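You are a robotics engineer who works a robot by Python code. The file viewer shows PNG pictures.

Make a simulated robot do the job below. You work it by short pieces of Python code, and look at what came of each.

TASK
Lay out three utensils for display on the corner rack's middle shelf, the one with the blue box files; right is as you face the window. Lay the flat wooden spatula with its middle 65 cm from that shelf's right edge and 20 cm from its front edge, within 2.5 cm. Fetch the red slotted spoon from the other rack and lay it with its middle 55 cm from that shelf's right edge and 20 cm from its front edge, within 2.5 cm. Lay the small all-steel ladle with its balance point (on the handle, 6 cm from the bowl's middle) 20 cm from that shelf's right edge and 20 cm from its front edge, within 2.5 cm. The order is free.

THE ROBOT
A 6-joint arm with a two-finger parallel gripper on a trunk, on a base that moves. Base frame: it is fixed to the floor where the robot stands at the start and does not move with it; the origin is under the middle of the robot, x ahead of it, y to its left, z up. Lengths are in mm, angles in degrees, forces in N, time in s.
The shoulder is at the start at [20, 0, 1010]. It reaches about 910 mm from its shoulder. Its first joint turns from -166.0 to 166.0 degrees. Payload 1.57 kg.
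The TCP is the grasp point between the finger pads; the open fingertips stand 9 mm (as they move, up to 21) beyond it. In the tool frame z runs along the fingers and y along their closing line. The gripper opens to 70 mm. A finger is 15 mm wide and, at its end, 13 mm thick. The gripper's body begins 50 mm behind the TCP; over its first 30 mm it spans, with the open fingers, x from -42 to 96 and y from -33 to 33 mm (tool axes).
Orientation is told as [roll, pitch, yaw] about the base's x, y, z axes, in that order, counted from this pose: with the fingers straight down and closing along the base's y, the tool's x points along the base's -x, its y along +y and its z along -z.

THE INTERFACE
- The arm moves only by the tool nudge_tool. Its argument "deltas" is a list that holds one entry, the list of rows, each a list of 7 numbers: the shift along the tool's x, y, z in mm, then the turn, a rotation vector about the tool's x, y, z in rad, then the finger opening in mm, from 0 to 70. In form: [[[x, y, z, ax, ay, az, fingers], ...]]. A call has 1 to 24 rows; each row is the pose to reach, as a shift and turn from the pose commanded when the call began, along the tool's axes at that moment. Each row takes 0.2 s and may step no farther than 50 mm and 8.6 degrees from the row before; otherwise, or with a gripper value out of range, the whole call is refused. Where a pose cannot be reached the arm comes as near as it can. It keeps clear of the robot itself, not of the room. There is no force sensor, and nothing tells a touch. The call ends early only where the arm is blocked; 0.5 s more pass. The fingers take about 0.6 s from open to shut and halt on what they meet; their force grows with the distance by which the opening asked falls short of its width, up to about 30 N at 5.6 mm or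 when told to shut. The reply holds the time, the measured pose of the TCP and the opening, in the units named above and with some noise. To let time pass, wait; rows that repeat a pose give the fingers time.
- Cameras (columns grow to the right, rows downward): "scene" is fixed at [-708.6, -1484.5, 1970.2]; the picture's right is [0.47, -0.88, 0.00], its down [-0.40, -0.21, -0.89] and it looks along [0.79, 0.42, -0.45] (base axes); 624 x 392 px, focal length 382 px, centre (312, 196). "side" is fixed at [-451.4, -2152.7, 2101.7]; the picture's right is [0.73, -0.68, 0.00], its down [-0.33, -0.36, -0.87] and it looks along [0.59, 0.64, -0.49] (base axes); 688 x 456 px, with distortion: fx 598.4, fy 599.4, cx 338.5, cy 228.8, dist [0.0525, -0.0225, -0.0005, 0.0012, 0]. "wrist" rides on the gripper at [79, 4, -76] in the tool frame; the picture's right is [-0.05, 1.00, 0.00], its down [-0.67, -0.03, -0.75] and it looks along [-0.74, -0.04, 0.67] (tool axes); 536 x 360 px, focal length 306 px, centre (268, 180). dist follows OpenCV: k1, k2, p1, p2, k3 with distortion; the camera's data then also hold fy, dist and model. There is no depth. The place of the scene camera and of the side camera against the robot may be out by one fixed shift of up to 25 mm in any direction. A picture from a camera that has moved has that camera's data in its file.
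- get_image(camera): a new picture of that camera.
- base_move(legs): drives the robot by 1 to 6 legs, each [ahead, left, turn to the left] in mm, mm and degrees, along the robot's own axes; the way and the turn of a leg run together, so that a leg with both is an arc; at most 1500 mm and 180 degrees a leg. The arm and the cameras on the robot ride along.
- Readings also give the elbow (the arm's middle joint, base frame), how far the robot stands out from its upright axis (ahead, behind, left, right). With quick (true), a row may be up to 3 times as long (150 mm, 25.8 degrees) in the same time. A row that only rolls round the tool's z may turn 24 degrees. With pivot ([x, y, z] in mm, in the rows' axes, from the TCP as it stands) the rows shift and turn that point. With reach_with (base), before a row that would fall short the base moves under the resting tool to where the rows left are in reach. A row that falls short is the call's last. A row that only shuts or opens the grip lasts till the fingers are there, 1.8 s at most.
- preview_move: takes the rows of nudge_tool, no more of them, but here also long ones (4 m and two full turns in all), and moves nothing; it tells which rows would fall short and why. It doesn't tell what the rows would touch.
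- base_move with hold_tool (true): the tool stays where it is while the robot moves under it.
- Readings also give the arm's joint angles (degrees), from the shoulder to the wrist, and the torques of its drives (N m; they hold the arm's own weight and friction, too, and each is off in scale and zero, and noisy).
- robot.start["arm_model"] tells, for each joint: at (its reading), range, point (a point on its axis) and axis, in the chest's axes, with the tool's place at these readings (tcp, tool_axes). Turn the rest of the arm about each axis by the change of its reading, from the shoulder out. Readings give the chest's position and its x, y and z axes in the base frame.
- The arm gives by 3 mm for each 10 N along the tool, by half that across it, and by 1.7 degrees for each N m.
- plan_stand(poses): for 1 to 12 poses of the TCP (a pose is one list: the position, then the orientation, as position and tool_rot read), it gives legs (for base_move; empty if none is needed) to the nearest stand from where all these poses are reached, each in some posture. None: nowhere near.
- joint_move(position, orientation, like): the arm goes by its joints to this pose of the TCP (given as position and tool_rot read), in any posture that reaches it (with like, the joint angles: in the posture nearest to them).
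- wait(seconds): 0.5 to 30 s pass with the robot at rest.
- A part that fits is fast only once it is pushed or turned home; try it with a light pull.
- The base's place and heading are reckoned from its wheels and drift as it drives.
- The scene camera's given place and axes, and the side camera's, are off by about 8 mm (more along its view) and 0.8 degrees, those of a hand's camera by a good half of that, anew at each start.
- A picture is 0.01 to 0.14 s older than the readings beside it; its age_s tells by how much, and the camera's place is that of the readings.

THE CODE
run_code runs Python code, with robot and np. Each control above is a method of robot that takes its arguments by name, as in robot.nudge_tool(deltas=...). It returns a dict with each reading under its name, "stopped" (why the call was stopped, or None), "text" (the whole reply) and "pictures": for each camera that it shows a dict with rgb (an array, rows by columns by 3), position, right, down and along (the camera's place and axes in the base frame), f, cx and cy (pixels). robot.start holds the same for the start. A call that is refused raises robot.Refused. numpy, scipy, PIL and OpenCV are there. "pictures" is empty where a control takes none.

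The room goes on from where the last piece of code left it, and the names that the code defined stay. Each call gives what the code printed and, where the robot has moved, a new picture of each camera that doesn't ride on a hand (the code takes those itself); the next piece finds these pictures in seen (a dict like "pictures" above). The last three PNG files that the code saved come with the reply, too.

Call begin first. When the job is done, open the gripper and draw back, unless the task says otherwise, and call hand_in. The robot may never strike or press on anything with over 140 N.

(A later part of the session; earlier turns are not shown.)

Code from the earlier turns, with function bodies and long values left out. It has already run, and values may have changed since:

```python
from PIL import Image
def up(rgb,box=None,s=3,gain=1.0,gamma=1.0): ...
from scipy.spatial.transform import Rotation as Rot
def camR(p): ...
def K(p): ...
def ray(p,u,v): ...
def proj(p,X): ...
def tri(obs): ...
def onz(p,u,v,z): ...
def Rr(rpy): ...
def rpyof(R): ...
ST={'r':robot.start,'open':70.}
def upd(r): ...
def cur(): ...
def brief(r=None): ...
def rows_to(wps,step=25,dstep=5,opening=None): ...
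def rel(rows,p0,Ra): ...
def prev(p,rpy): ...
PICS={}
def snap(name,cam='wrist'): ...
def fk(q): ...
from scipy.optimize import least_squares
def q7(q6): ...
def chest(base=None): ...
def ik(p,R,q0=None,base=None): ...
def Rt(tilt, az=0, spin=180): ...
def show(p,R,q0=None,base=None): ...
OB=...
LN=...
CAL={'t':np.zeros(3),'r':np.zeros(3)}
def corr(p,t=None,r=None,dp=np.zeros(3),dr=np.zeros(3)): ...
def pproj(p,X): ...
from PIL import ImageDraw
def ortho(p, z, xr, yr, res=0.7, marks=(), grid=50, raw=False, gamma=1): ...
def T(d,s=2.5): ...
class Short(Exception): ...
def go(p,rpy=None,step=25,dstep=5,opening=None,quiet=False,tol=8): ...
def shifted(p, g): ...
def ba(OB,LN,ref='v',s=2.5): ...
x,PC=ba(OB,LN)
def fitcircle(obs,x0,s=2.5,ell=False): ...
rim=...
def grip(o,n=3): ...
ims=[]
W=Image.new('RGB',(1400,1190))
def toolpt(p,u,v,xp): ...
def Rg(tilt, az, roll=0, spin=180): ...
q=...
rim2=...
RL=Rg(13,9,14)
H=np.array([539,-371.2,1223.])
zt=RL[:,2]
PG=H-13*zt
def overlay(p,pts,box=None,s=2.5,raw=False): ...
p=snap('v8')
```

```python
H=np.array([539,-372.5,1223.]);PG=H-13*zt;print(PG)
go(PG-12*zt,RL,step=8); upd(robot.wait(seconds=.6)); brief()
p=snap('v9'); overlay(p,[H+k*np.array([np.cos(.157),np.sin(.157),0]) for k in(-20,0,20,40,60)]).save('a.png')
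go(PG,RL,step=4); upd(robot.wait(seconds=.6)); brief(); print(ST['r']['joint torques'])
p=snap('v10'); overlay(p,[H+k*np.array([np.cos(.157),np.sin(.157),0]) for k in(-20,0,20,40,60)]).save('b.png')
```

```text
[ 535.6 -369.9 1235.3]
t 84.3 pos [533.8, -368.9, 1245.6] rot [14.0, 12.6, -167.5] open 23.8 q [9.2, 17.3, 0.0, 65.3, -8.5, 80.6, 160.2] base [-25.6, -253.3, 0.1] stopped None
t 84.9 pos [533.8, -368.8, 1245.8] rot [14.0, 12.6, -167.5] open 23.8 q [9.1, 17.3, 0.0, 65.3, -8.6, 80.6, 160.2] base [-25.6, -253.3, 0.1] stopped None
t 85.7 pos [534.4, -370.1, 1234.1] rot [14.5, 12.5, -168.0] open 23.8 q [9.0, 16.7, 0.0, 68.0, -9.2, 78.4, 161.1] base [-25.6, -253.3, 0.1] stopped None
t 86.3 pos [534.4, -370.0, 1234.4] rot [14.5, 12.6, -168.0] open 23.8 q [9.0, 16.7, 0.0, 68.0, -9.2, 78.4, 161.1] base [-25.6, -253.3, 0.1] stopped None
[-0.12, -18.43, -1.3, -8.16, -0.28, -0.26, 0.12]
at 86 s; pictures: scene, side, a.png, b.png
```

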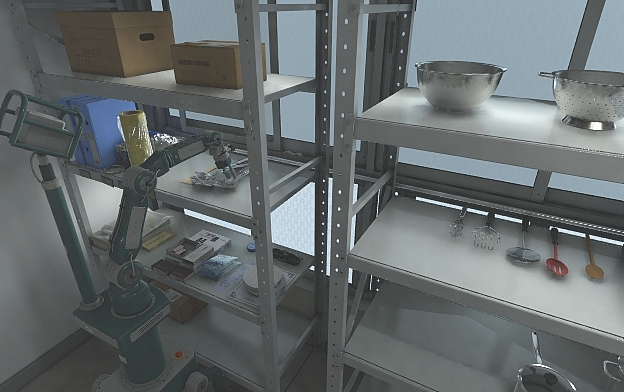

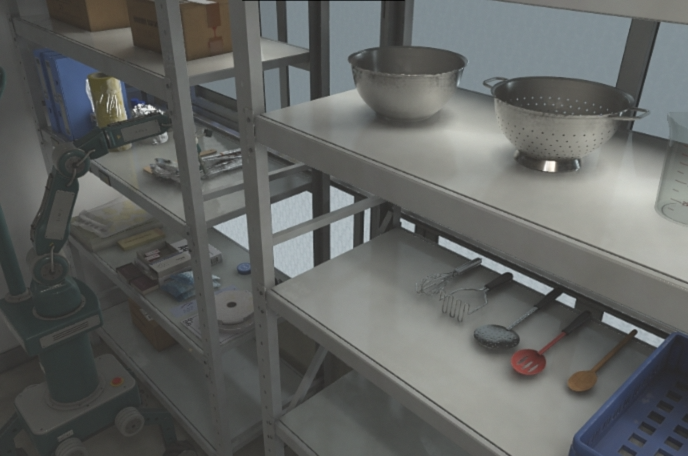

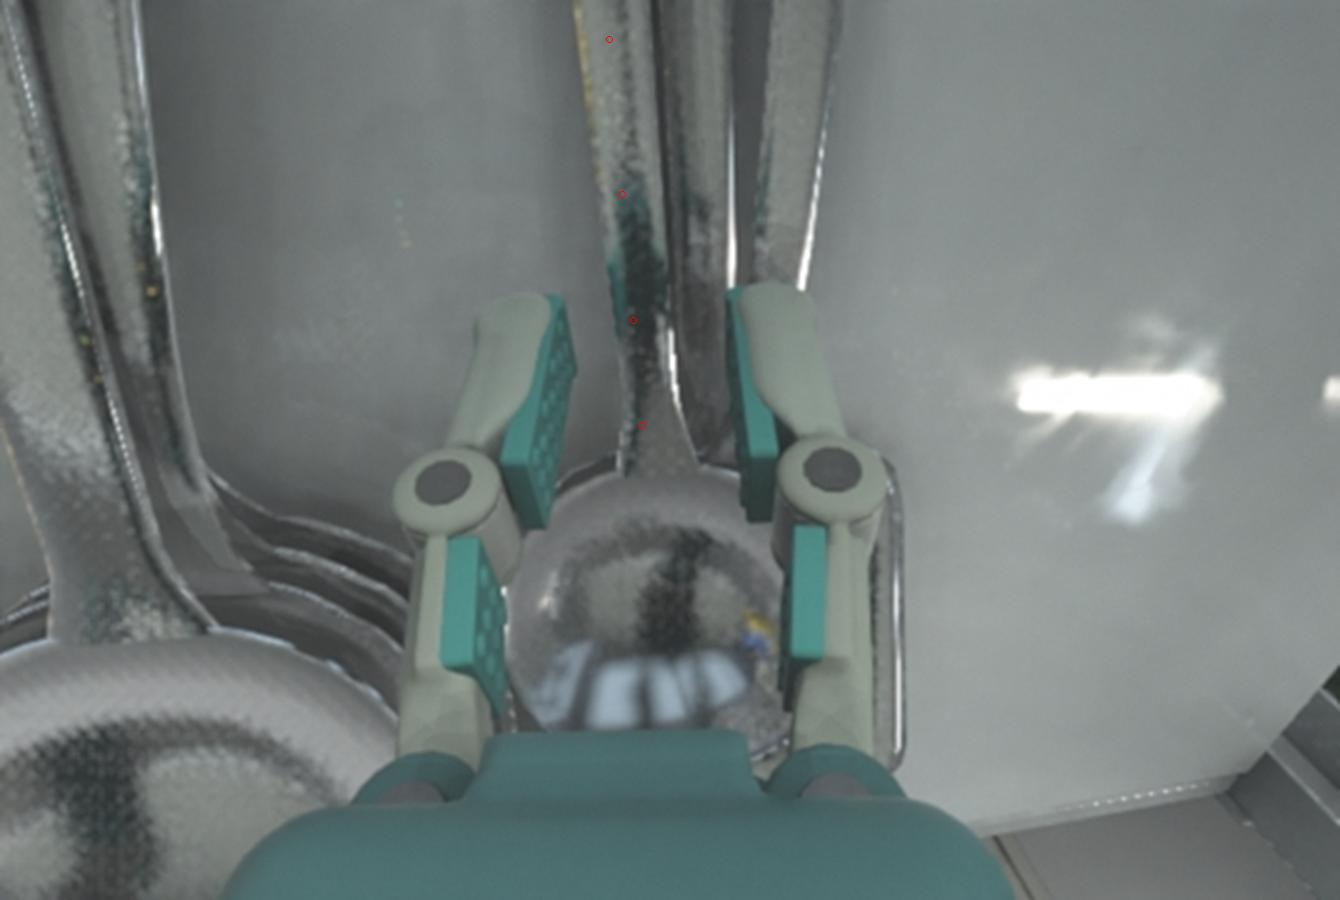

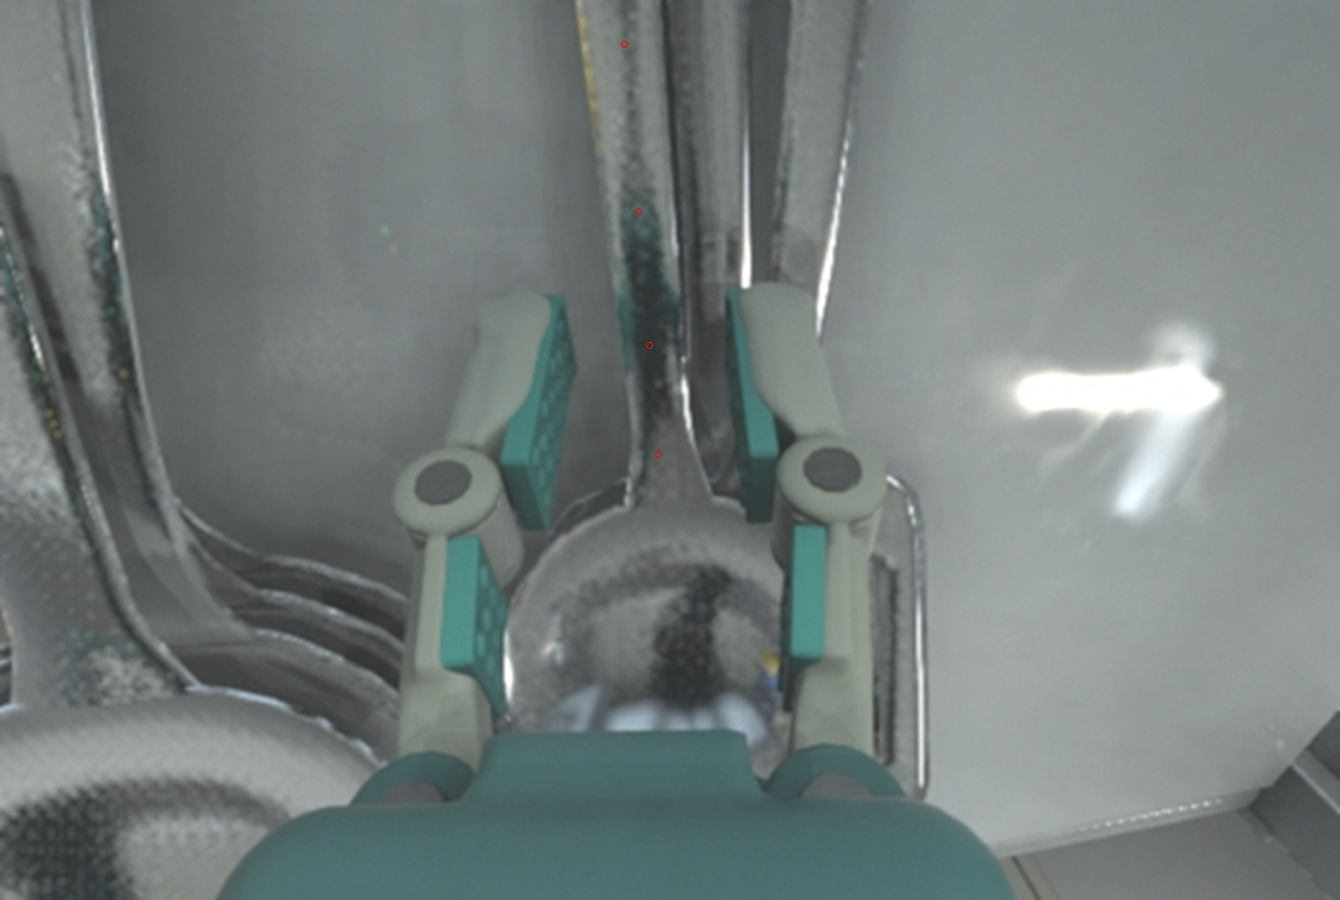

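```python
grip(14,3); grip(0,5)
p=snap('v11'); up(p['rgb'],s=2.5).save('a.png'); brief()
P1=cur()[0]
go(P1+[0,0,15],RL,step=4); upd(robot.wait(seconds=.6)); brief()
p=snap('v12'); up(p['rgb'],s=2.5).save('b.png')
```

```text
opening 14.0
opening 9.3
t 88.7 pos [534.5, -369.5, 1234.7] rot [14.5, 12.5, -167.9] open 9.3 q [8.9, 16.9, 0.0, 67.7, -9.3, 78.6, 161.0] base [-25.6, -253.3, 0.1] stopped None
t 89.8 pos [533.4, -370.2, 1248.2] rot [14.5, 12.4, -168.0] open 9.3 q [9.0, 17.6, 0.0, 64.5, -9.2, 81.2, 160.7] base [-25.6, -253.3, 0.1] stopped None
t 90.4 pos [533.4, -370.2, 1248.2] rot [14.5, 12.4, -168.0] open 9.3 q [9.0, 17.6, 0.0, 64.5, -9.2, 81.1, 160.7] base [-25.6, -253.3, 0.1] stopped None
at 90 s; pictures: scene, side, a.png, b.png
```

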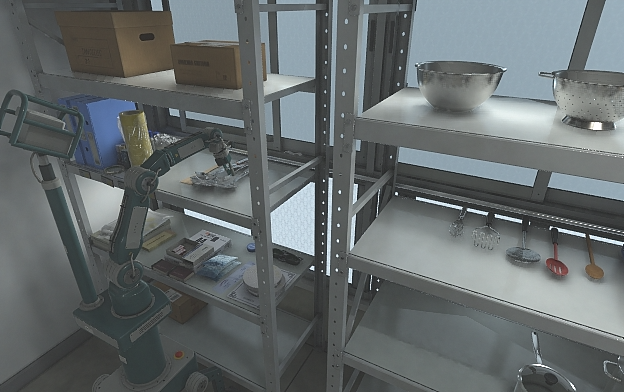

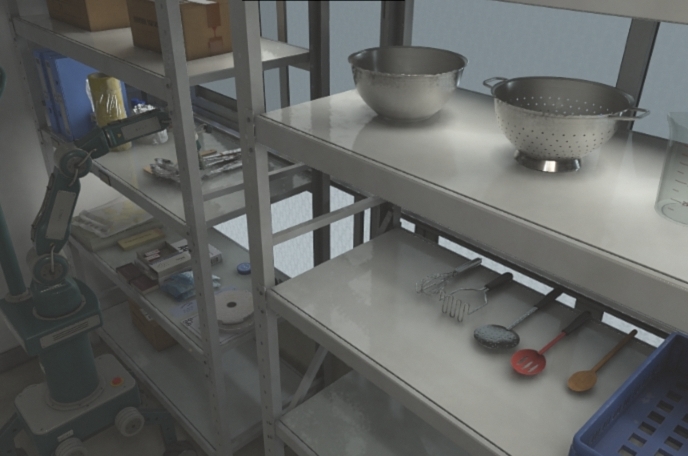

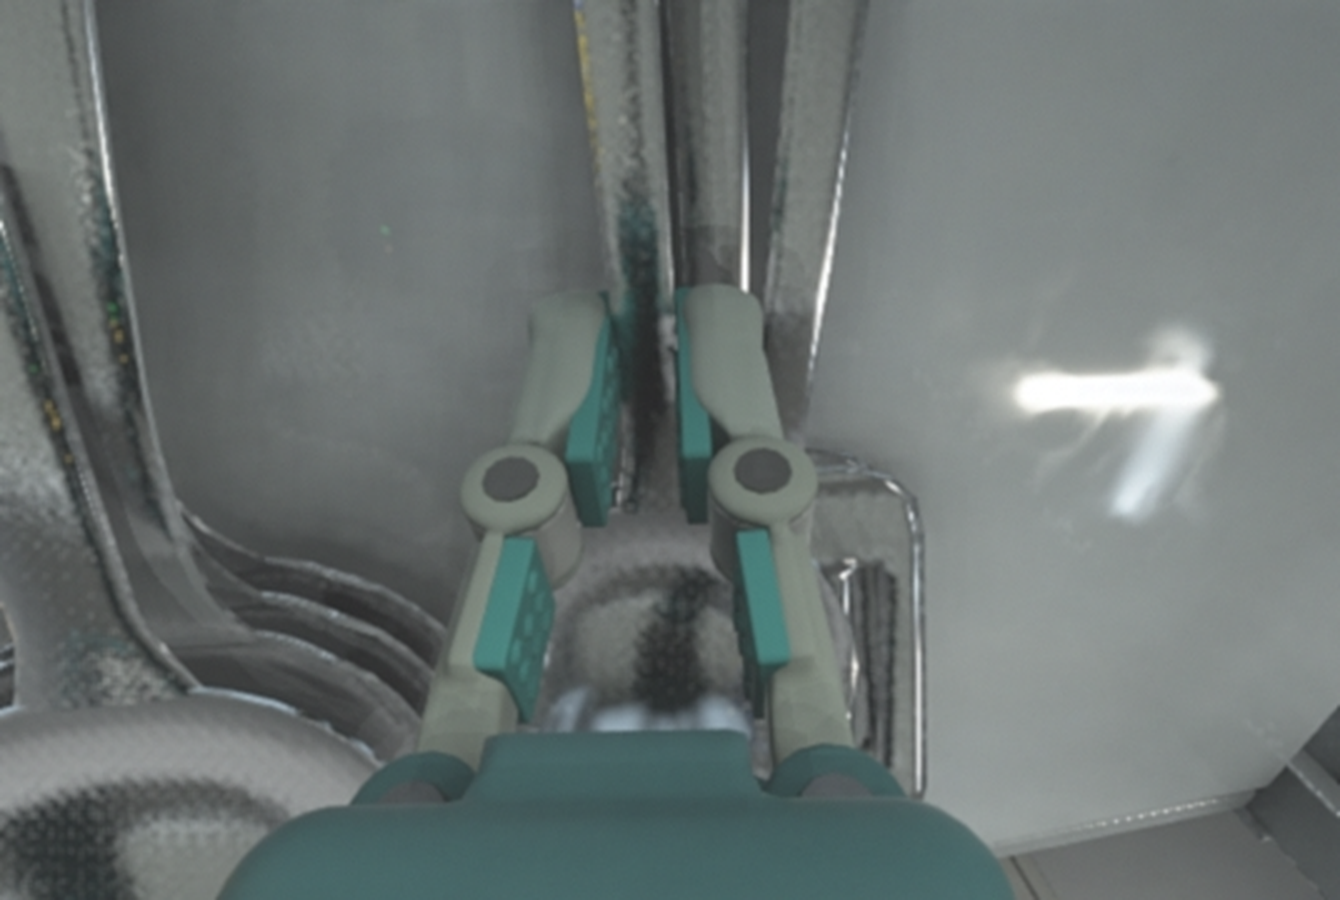

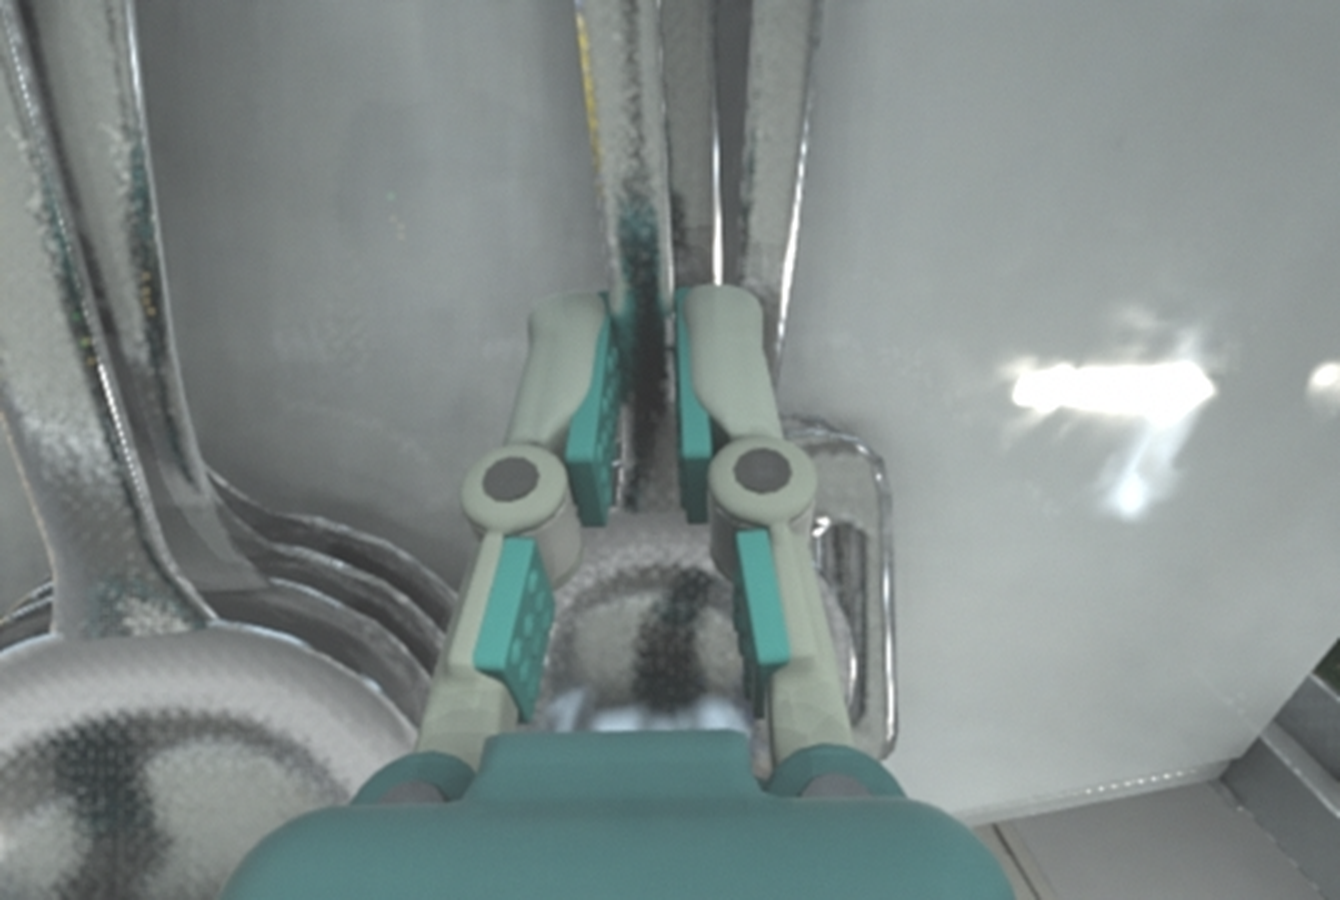

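```python
Rgr=Rr([14.5,12.5,-167.9]); Ht=Rgr.T@(H-P1); Et=Rgr.T@(np.array([728,-341,1209.])-P1); Bt=Rgr.T@(np.array([479,-382,1231.])-P1)
RP=Rg(13,15,0); HP=np.array([507,-473,1211.]); PP=HP-RP@Ht; print(PP,'end',PP+RP@Et,'bowl',PP+RP@Bt)
go(P1+[-3,-3,52],RL,step=10)
go(PP+[0,0,62],RP,step=15,dstep=3)
go(PP+[0,0,20],RP,step=10); upd(robot.wait(seconds=.6)); brief();print(ST['r']['joint torques'])
p=snap('v13'); up(p['rgb'],s=2.5).save('a.png')
```

```text
[ 503.  -473.4 1223.2] end [ 690.7 -418.3 1198.2] bowl [ 448.8 -490.7 1218.6]
t 91.6 pos [532.8, -373.3, 1288.2] rot [14.5, 12.4, -168.0] open 9.3 q [9.2, 19.8, 0.0, 54.6, -9.0, 88.6, 159.3] base [-25.6, -253.3, 0.1] stopped None
t 94.2 pos [505.0, -472.3, 1285.4] rot [-0.4, 13.1, -164.7] open 9.3 q [26.2, 26.4, 0.0, 44.2, 9.1, 99.6, 140.9] base [-25.6, -253.3, 0.1] stopped None
t 95.6 pos [502.9, -473.9, 1243.3] rot [-0.1, 13.2, -165.1] open 9.3 q [26.4, 22.2, 0.0, 57.6, 8.7, 90.0, 139.5] base [-25.6, -253.3, 0.1] stopped None
t 96.2 pos [503.0, -473.8, 1243.5] rot [-0.1, 13.2, -165.1] open 9.3 q [26.3, 22.3, 0.0, 57.5, 8.7, 90.1, 139.6] base [-25.6, -253.3, 0.1] stopped None
[-0.08, -20.12, -1.21, -8.09, 0.17, -0.11, 0.1]
at 96 s; pictures: scene, side, a.png
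```

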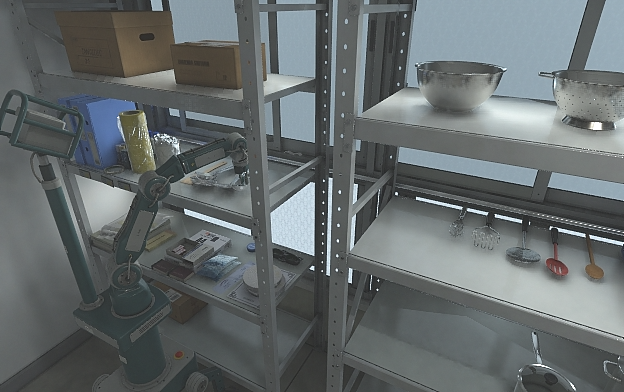

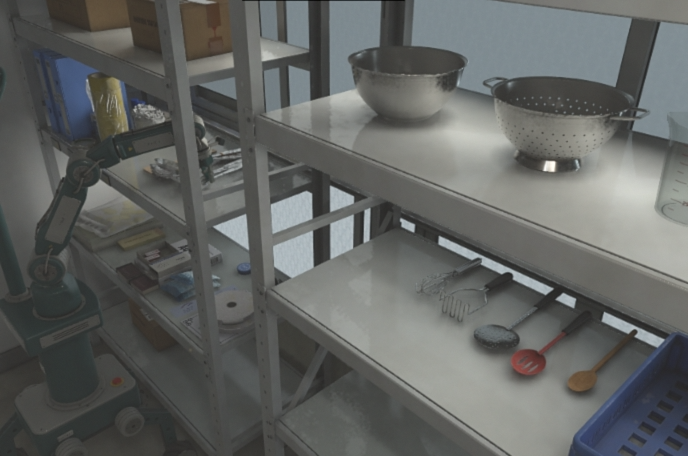

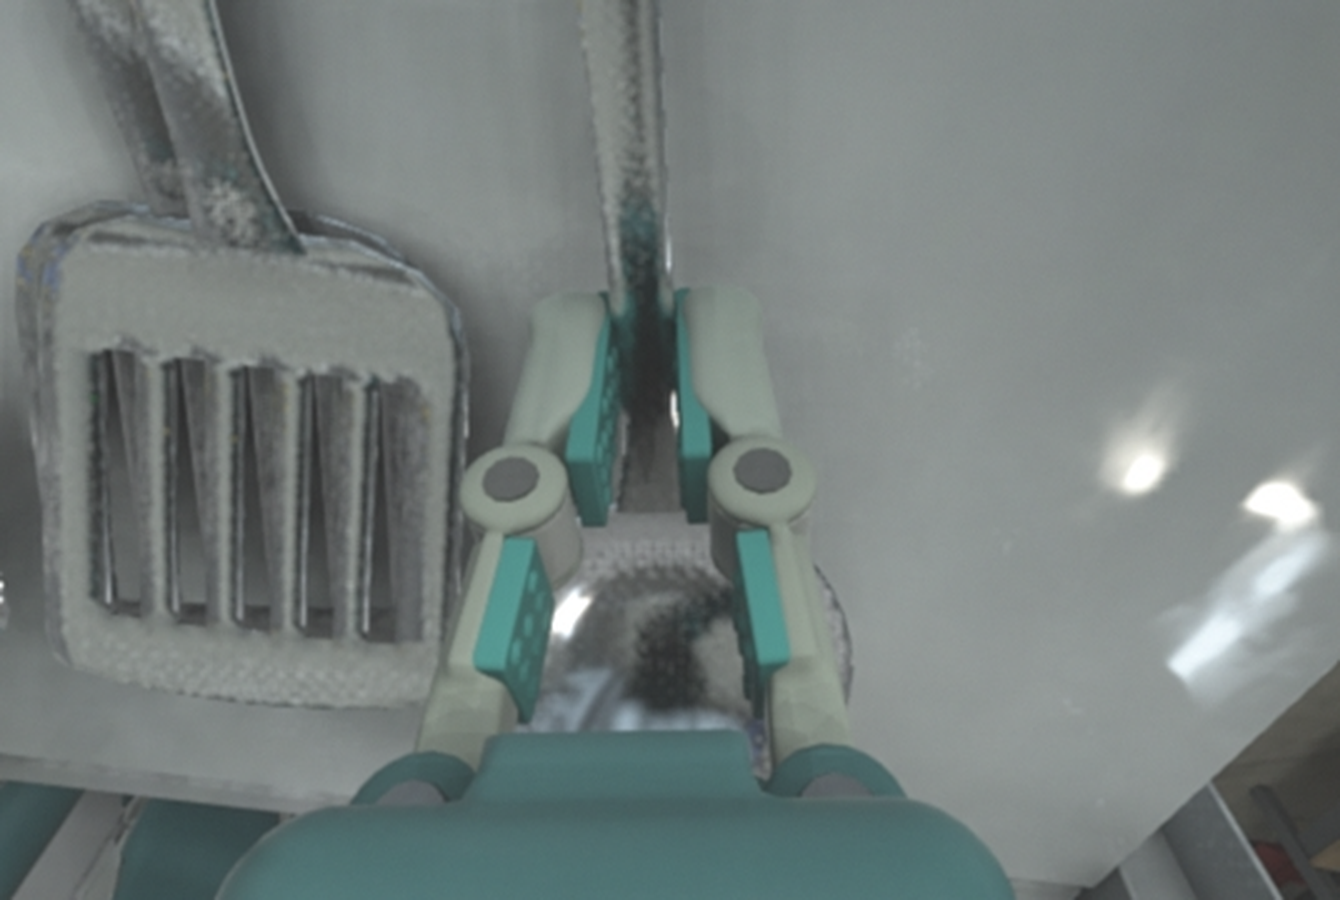

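```python
def tile(ims,nc):
    w_,h_=ims[0].size;nr=-(-len(ims)//nc);W=Image.new('RGB',(w_*nc,h_*nr))
    for i,im in enumerate(ims): W.paste(im,((i%nc)*w_,(i//nc)*h_))
    return W
ims=[up(PICS['v13']['rgb'],(200,0,360,300),s=2.5)]
for dz in(8,3,0):
    go(PP+[0,0,dz],RP,step=3,quiet=True); upd(robot.wait(seconds=.5)); print(ST['r']['position'],ST['r']['tool_rot'],ST['r']['opening'],ST['r']['joint torques'])
    p=snap('v14_%d'%dz); ims.append(up(p['rgb'],(200,0,360,300),s=2.5))
tile(ims,4).save('a.png')
```

```text
[501.1, -473.9, 1228.7] [-0.1, 13.2, -165.1] 9.3 [-0.12, -20.0, -1.24, -8.16, 0.16, -0.12, 0.1]
[503.6, -470.9, 1227.9] [0.1, 12.8, -165.0] 9.3 [-0.11, -20.55, -1.29, -8.01, 0.15, -0.11, 0.1]
[502.1, -474.9, 1224.5] [0.2, 12.8, -165.0] 9.3 [0.07, -18.24, -1.12, -7.21, -0.12, 0.08, 0.17]
at 100 s; pictures: scene, side, a.png
```

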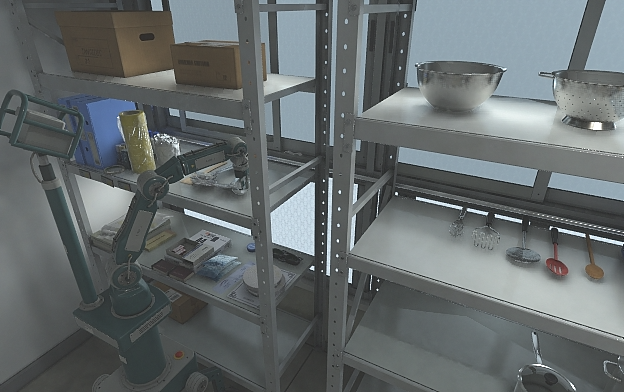

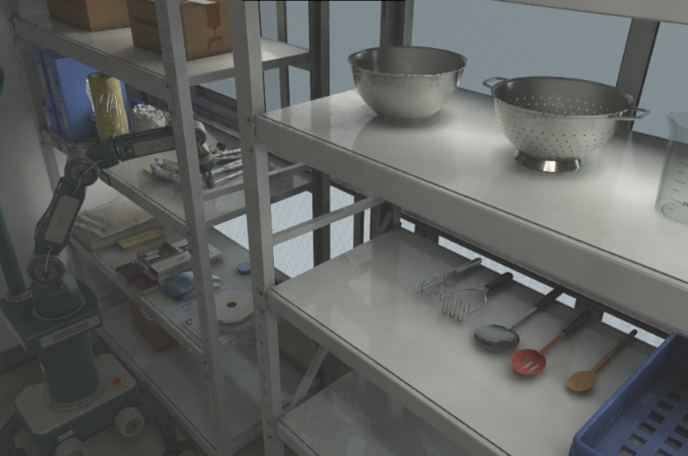

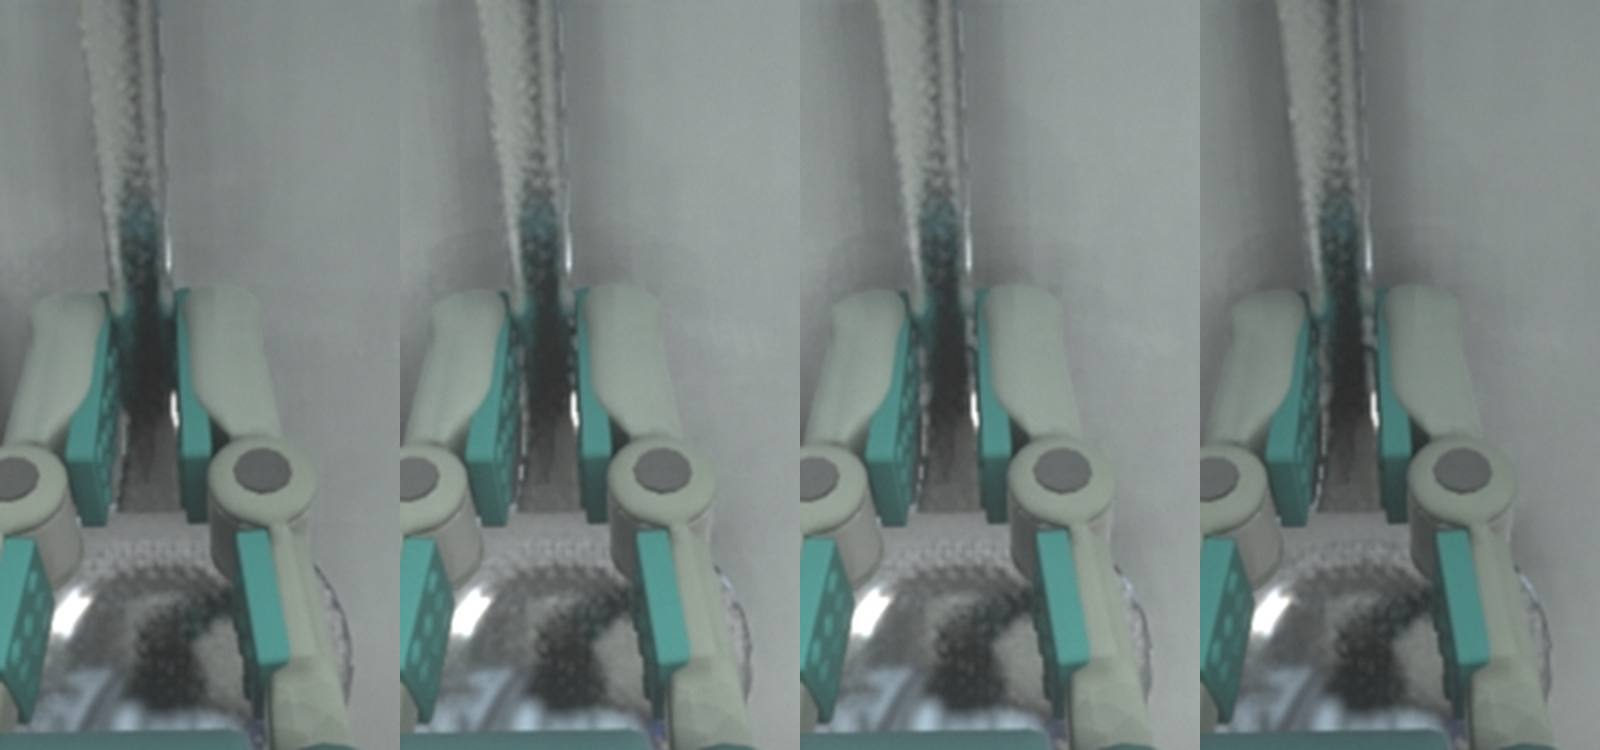

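```python
grip(13,3);grip(26,4)
p=snap('v15'); up(p['rgb'],s=2).save('a.png')
go(cur()[0]+[-8,0,60],RP,step=10)
go([490,-470,1375],Rt(58,5),opening=70); upd(robot.wait(seconds=.8))
p=snap('v16'); ortho(p,1212,(280,780),(-700,-250),0.5,[(507,-469.4)]).save('b.png'); up(p['rgb'],s=2.5).save('c.png')
```

```text
opening 12.8
opening 26.0
t 104.5 pos [495.2, -475.3, 1281.9] rot [0.1, 12.7, -164.7] open 26.0 q [26.7, 24.1, 0.0, 48.3, 8.6, 97.9, 140.0] base [-25.6, -253.3, 0.1] stopped None
t 107.0 pos [489.7, -469.5, 1377.6] rot [-0.1, 57.9, -175.2] open 69.5 q [34.5, 3.6, 0.0, 74.5, 39.5, 57.9, 132.9] base [-25.6, -253.3, 0.1] stopped None
at 108 s; pictures: scene, side, a.png, b.png, c.png
```

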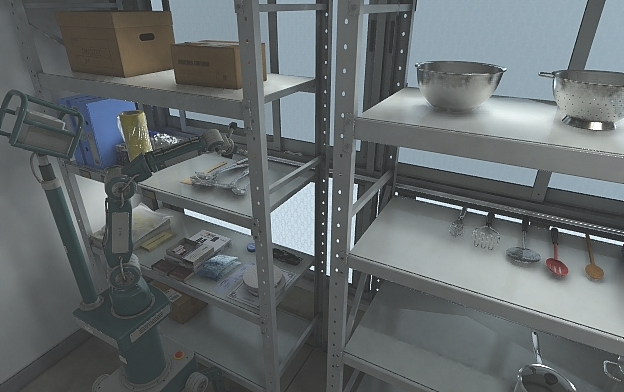

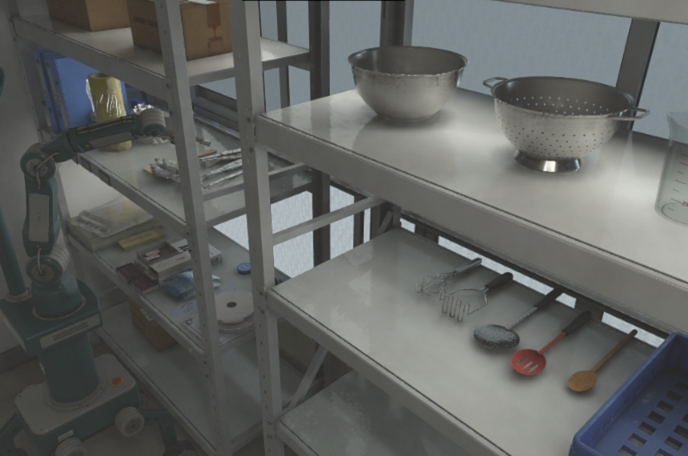

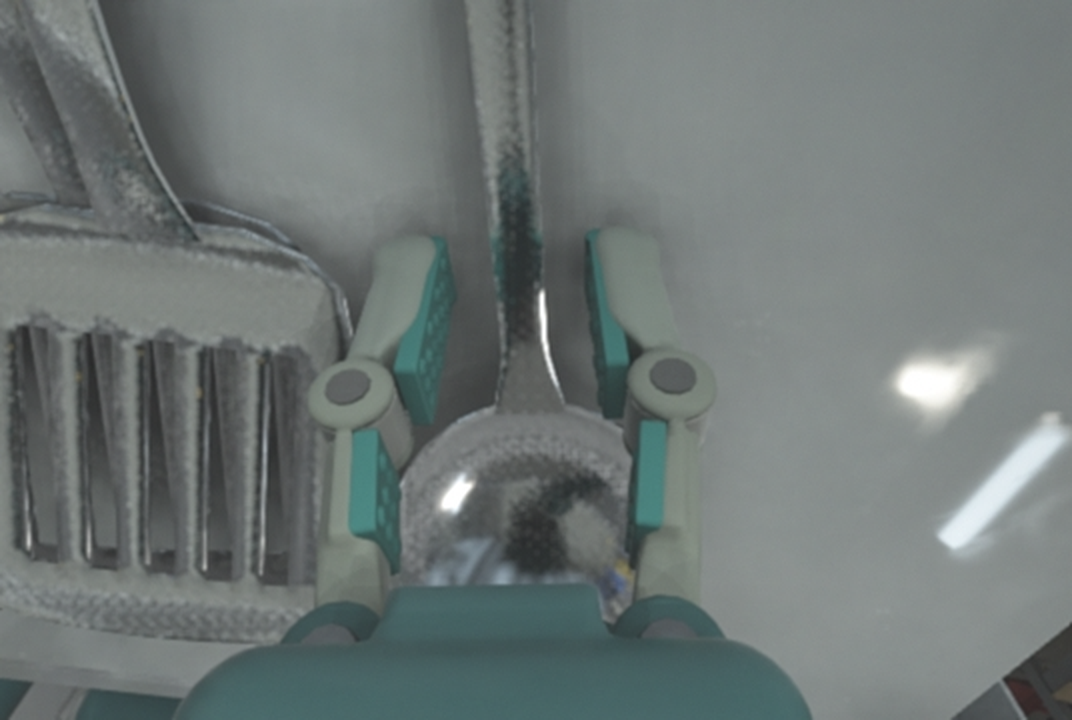

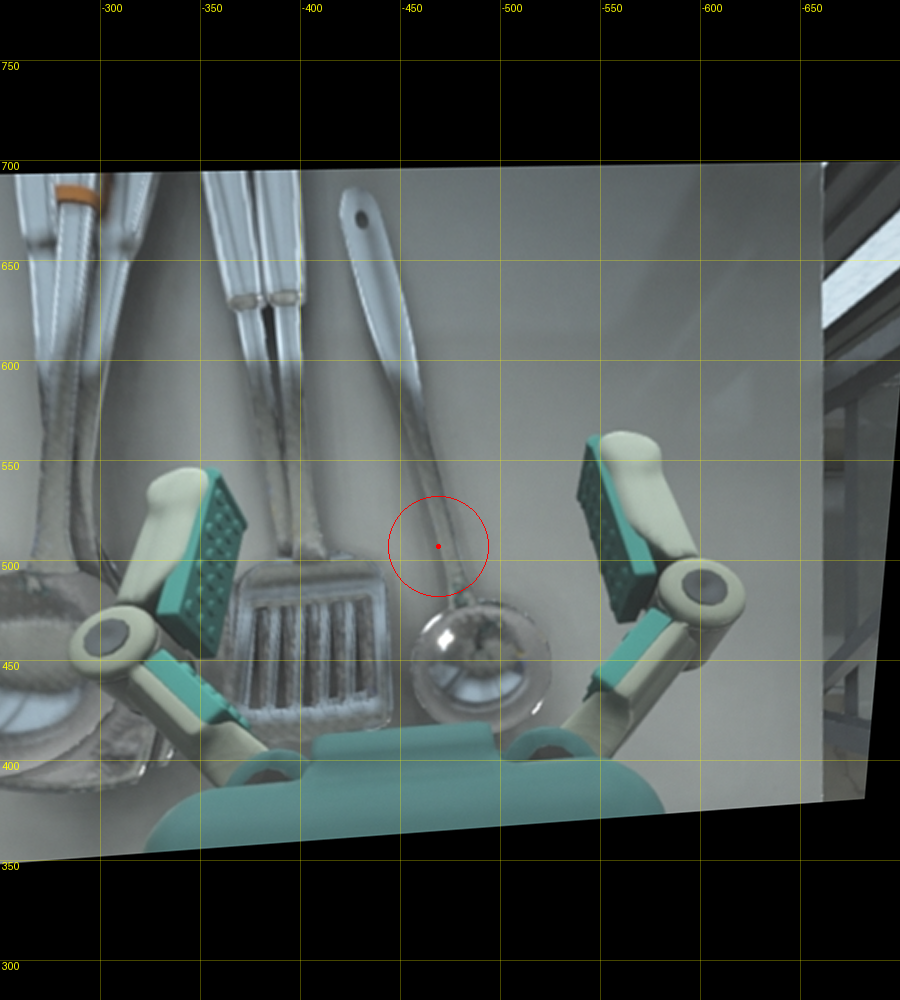

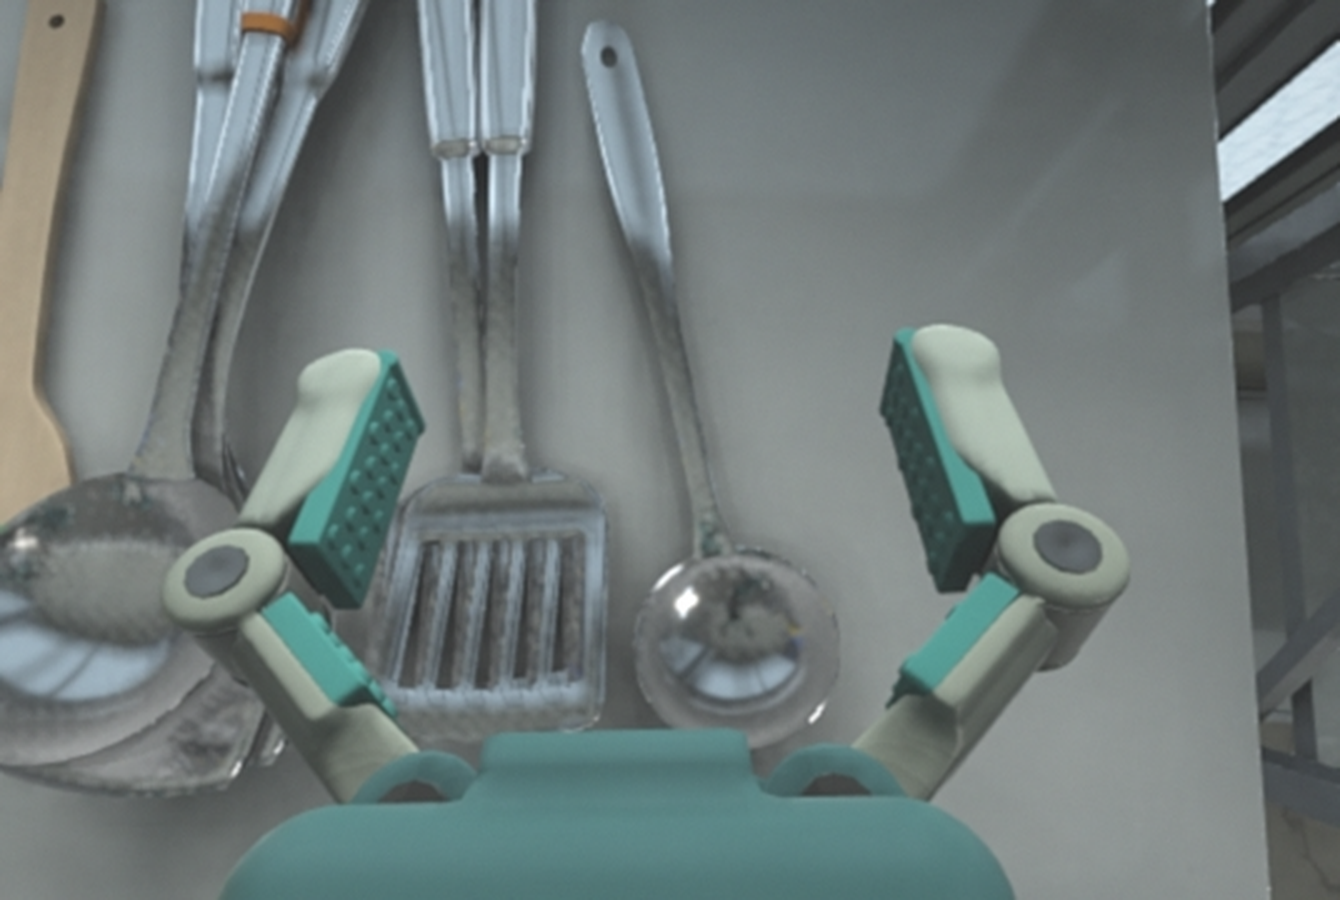

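```python
go([470,-400,1350],Rt(22,0,-150),dstep=8)
go([470,-380,1350],Rt(22,0,-60),dstep=8)
go([470,-350,1350],Rt(22,0,40),dstep=8)
go([470,-200,1350],Rt(25,0,130),dstep=8)
r=upd(robot.base_move(legs=[[0,-100,0]]));brief();upd(robot.wait(seconds=4))
go([480,-200,1380],Rt(50,-3,179.9)); upd(robot.wait(seconds=.8))
p=snap('u1'); up(p['rgb'],s=2.5).save('a.png')
go([390,-160,1400],Rt(62,-3,179.9)); upd(robot.wait(seconds=.8))
p=snap('u2'); up(p['rgb'],s=2.5).save('b.png')
go([560,-190,1350],Rt(55,-3,179.9)); upd(robot.wait(seconds=.8))
p=snap('u3'); up(p['rgb'],s=2.5).save('c.png')
```

```text
t 109.9 pos [469.0, -400.3, 1347.1] rot [11.7, 18.8, -148.2] open 69.5 q [19.8, 11.5, 0.0, 56.7, 7.1, 90.9, 131.7] base [-25.6, -253.3, 0.1] stopped None
t 112.7 pos [470.8, -379.9, 1350.6] rot [19.2, -10.6, -61.1] open 69.5 q [17.5, 11.1, 0.0, 56.4, 6.9, 91.6, 43.3] base [-25.6, -253.3, 0.1] stopped None
t 115.7 pos [470.4, -349.1, 1351.6] rot [-14.8, -16.8, 41.8] open 69.5 q [13.2, 9.0, 0.0, 59.3, 4.6, 89.8, -51.8] base [-25.6, -253.3, 0.1] stopped None
t 119.2 pos [469.5, -200.2, 1348.2] rot [-19.8, 16.0, 127.3] open 69.5 q [-7.7, 5.3, 0.0, 65.0, -3.3, 84.6, -122.9] base [-25.6, -253.3, 0.1] stopped None
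t 121.0 pos [469.7, -318.0, 1350.2] rot [-20.0, 15.5, 127.1] open 69.5 q [-8.1, 5.4, 0.0, 64.9, -3.6, 84.7, -122.4] base [-26.0, -354.9, 0.2] stopped None
t 128.5 pos [480.1, -201.8, 1379.4] rot [-0.6, 50.1, 176.4] open 69.5 q [-25.5, 0.0, 0.0, 74.6, -24.4, 61.2, -148.1] base [-25.9, -354.6, 0.2] stopped None
t 130.9 pos [388.1, -159.9, 1402.8] rot [-0.3, 61.9, 176.8] open 69.5 q [-42.4, -11.6, 0.0, 88.1, -46.2, 60.3, -127.1] base [-26.0, -354.6, 0.2] stopped None
t 133.7 pos [562.4, -193.3, 1347.2] rot [0.4, 54.9, 177.1] open 69.5 q [-22.6, 9.5, 0.0, 70.7, -27.5, 51.1, -146.5] base [-25.8, -354.6, 0.2] stopped None
at 134 s; pictures: scene, side, a.png, b.png, c.png
```

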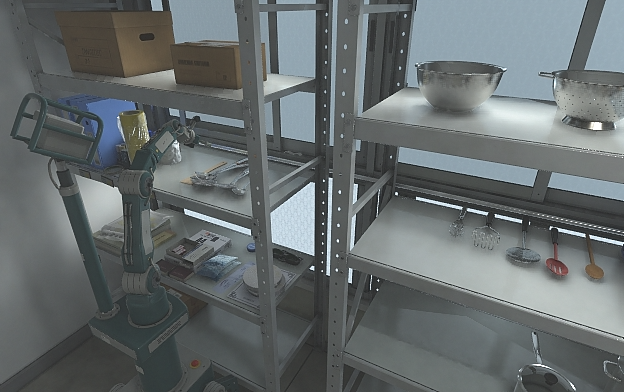

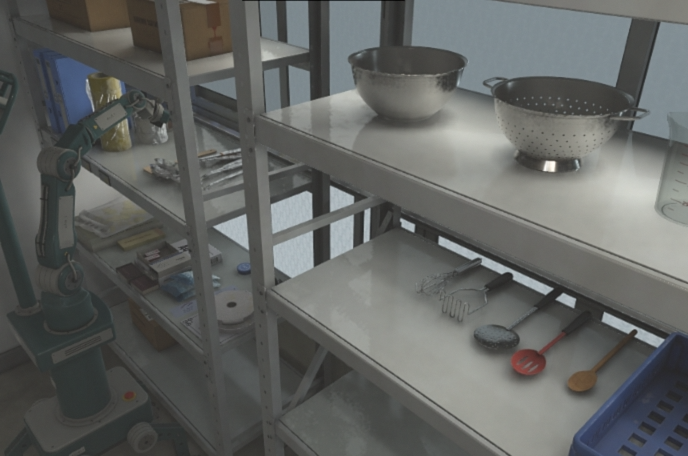

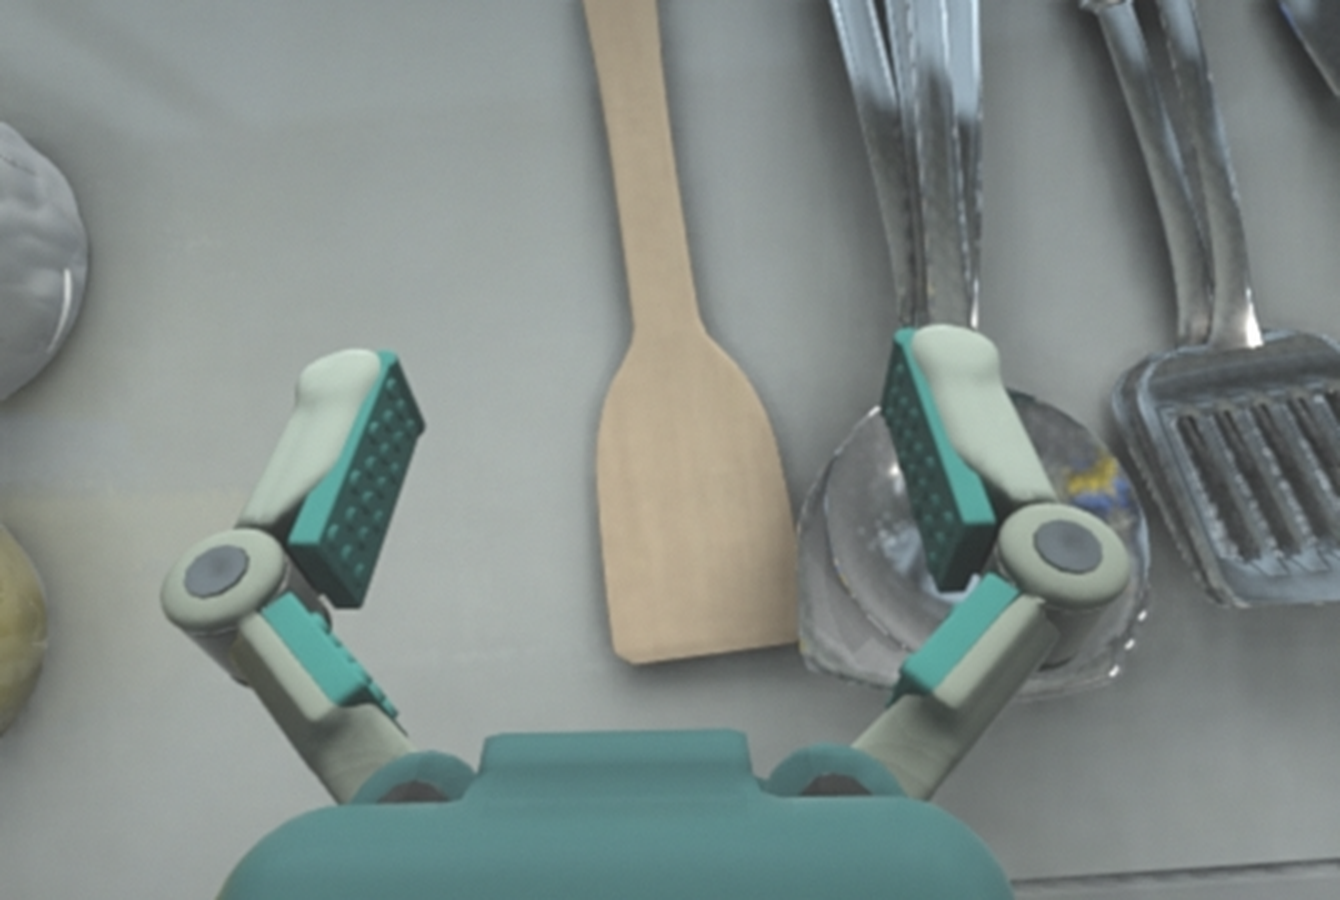

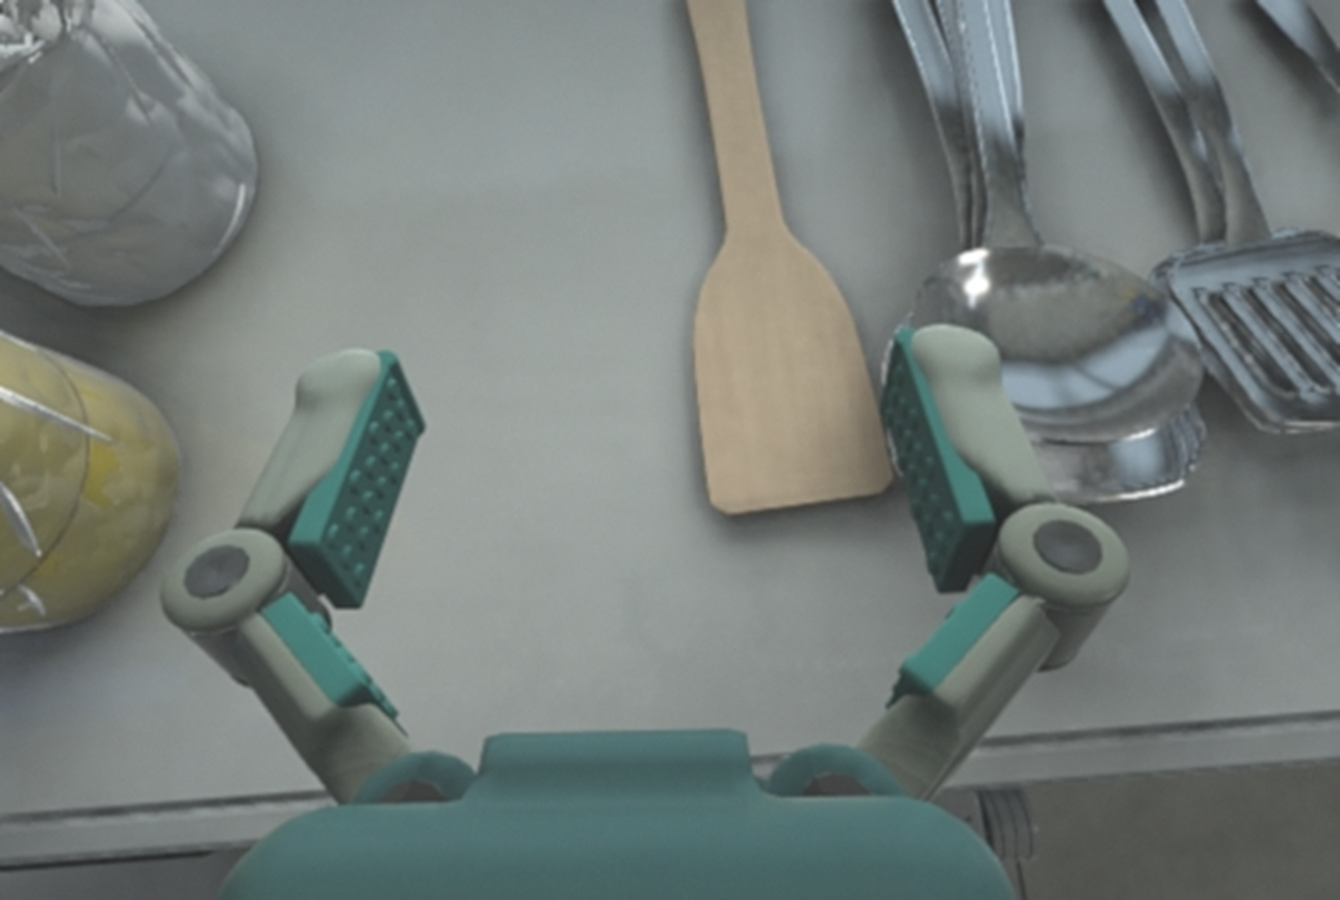

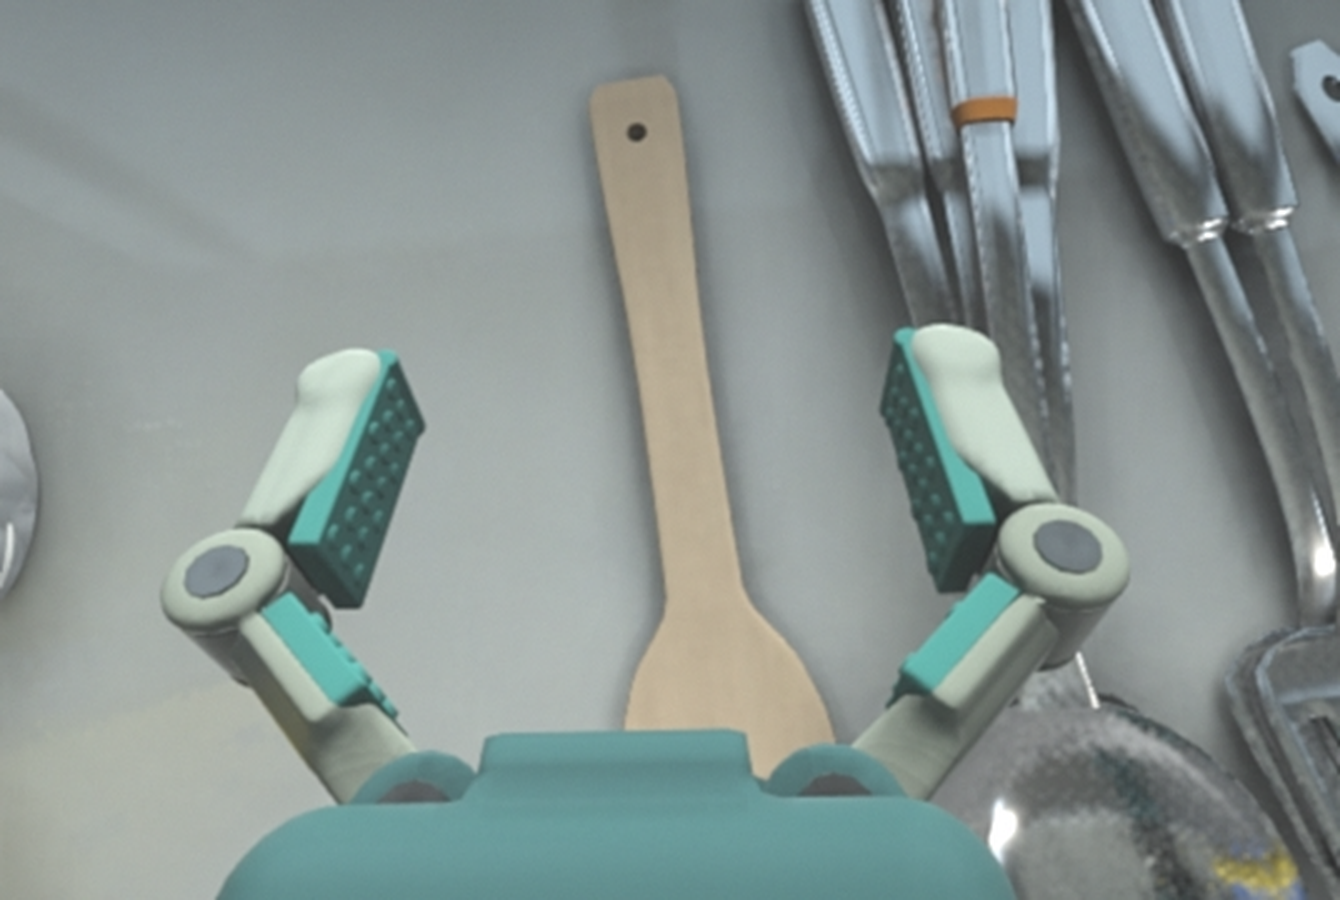

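```python
OB['sp_hole'].update({'u3':(637,132),'v16':(56,21)})
OB['orange'].update({'u3':(985,110),'v16':(267,26)})
OB['sp_tipL'].update({'u1':(635,664),'u2':(728,514)})
OB['ring2'].update({'v16':(507,147),'u3':(1266,221)})
OB['ring1'].update({'v16':(455,150)})
OB['sp_neckL']={'u1':(633,335),'u2':(725,238),'u3':(665,612),'w7':(595,368),'w6':(588,494),'v2':(160,341),'v3':(54,612),'w8':(819,297),'w3':(164,252)}
OB['sp_neckR']={'u1':(704,329),'u2':(786,230),'u3':(747,597),'w7':(653,368),'w6':(654,492),'w8':(878,290)}
LN['front'].update({'u2':[(0,819),(1340,715)],'u1':[(1020,881),(1340,860)]})
LN['right'].update({'v16':[(1212,40),(1270,890)]})
x,PC=ba(OB,LN,ref='u')
CAL['t']=x[:3];CAL['r']=x[3:6]/1000
ortho(PC['u2'],1200,(280,780),(-350,200),0.5,[(507,-19),(507,-119)],raw=True).save('a.png')
tile([ortho(PC[n],1204,(390,720),(-280,-140),0.35,raw=True,grid=10) for n in('u1','u3','w7')],3).save('b.png')
```

```text
cost 117.96049053154016 134 cal [ 3.6 -0.4  4.7  0.6  2.8 -1.4] [0.5 0.8 0.9 1.7 1.3 1.4]
lines [ 313.8   -2.4 1197.1 -669.     2.6 1198.1] [0.7 2.  1.2 1.2 2.2 1.2]
sp_hole [ 685.9 -191.5 1206.4] [1.1 0.7 0.9]
ld_hole [ 712.3 -342.3 1212.4] [1.2 0.8 1.1]
t1_hole [ 738.9 -351.6 1211. ] [1.2 0.8 1. ]
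orange [ 668.6 -299.3 1228.3] [1.  0.7 0.9]
sp_tipL [ 404.9 -176.6 1205.7] [0.8 0.6 1.1]
ring2 [ 631.2 -390.7 1209.6] [1.  0.8 1. ]
ring1 [ 628.2 -371.7 1211.6] [1.2 0.8 1.4]
t2_hole [ 740.3 -381.9 1211.6] [1.3 0.9 1. ]
sp_neckL [ 525.3 -187.  1205. ] [0.8 0.6 1. ]
sp_neckR [ 526.2 -213.4 1203.6] [0.9 0.6 1.3]
{'v': array([-0.1,  0.7,  1.5]), 'w': array([-1.3,  4.9,  5.3])}
at 134 s; pictures: a.png, b.png
```

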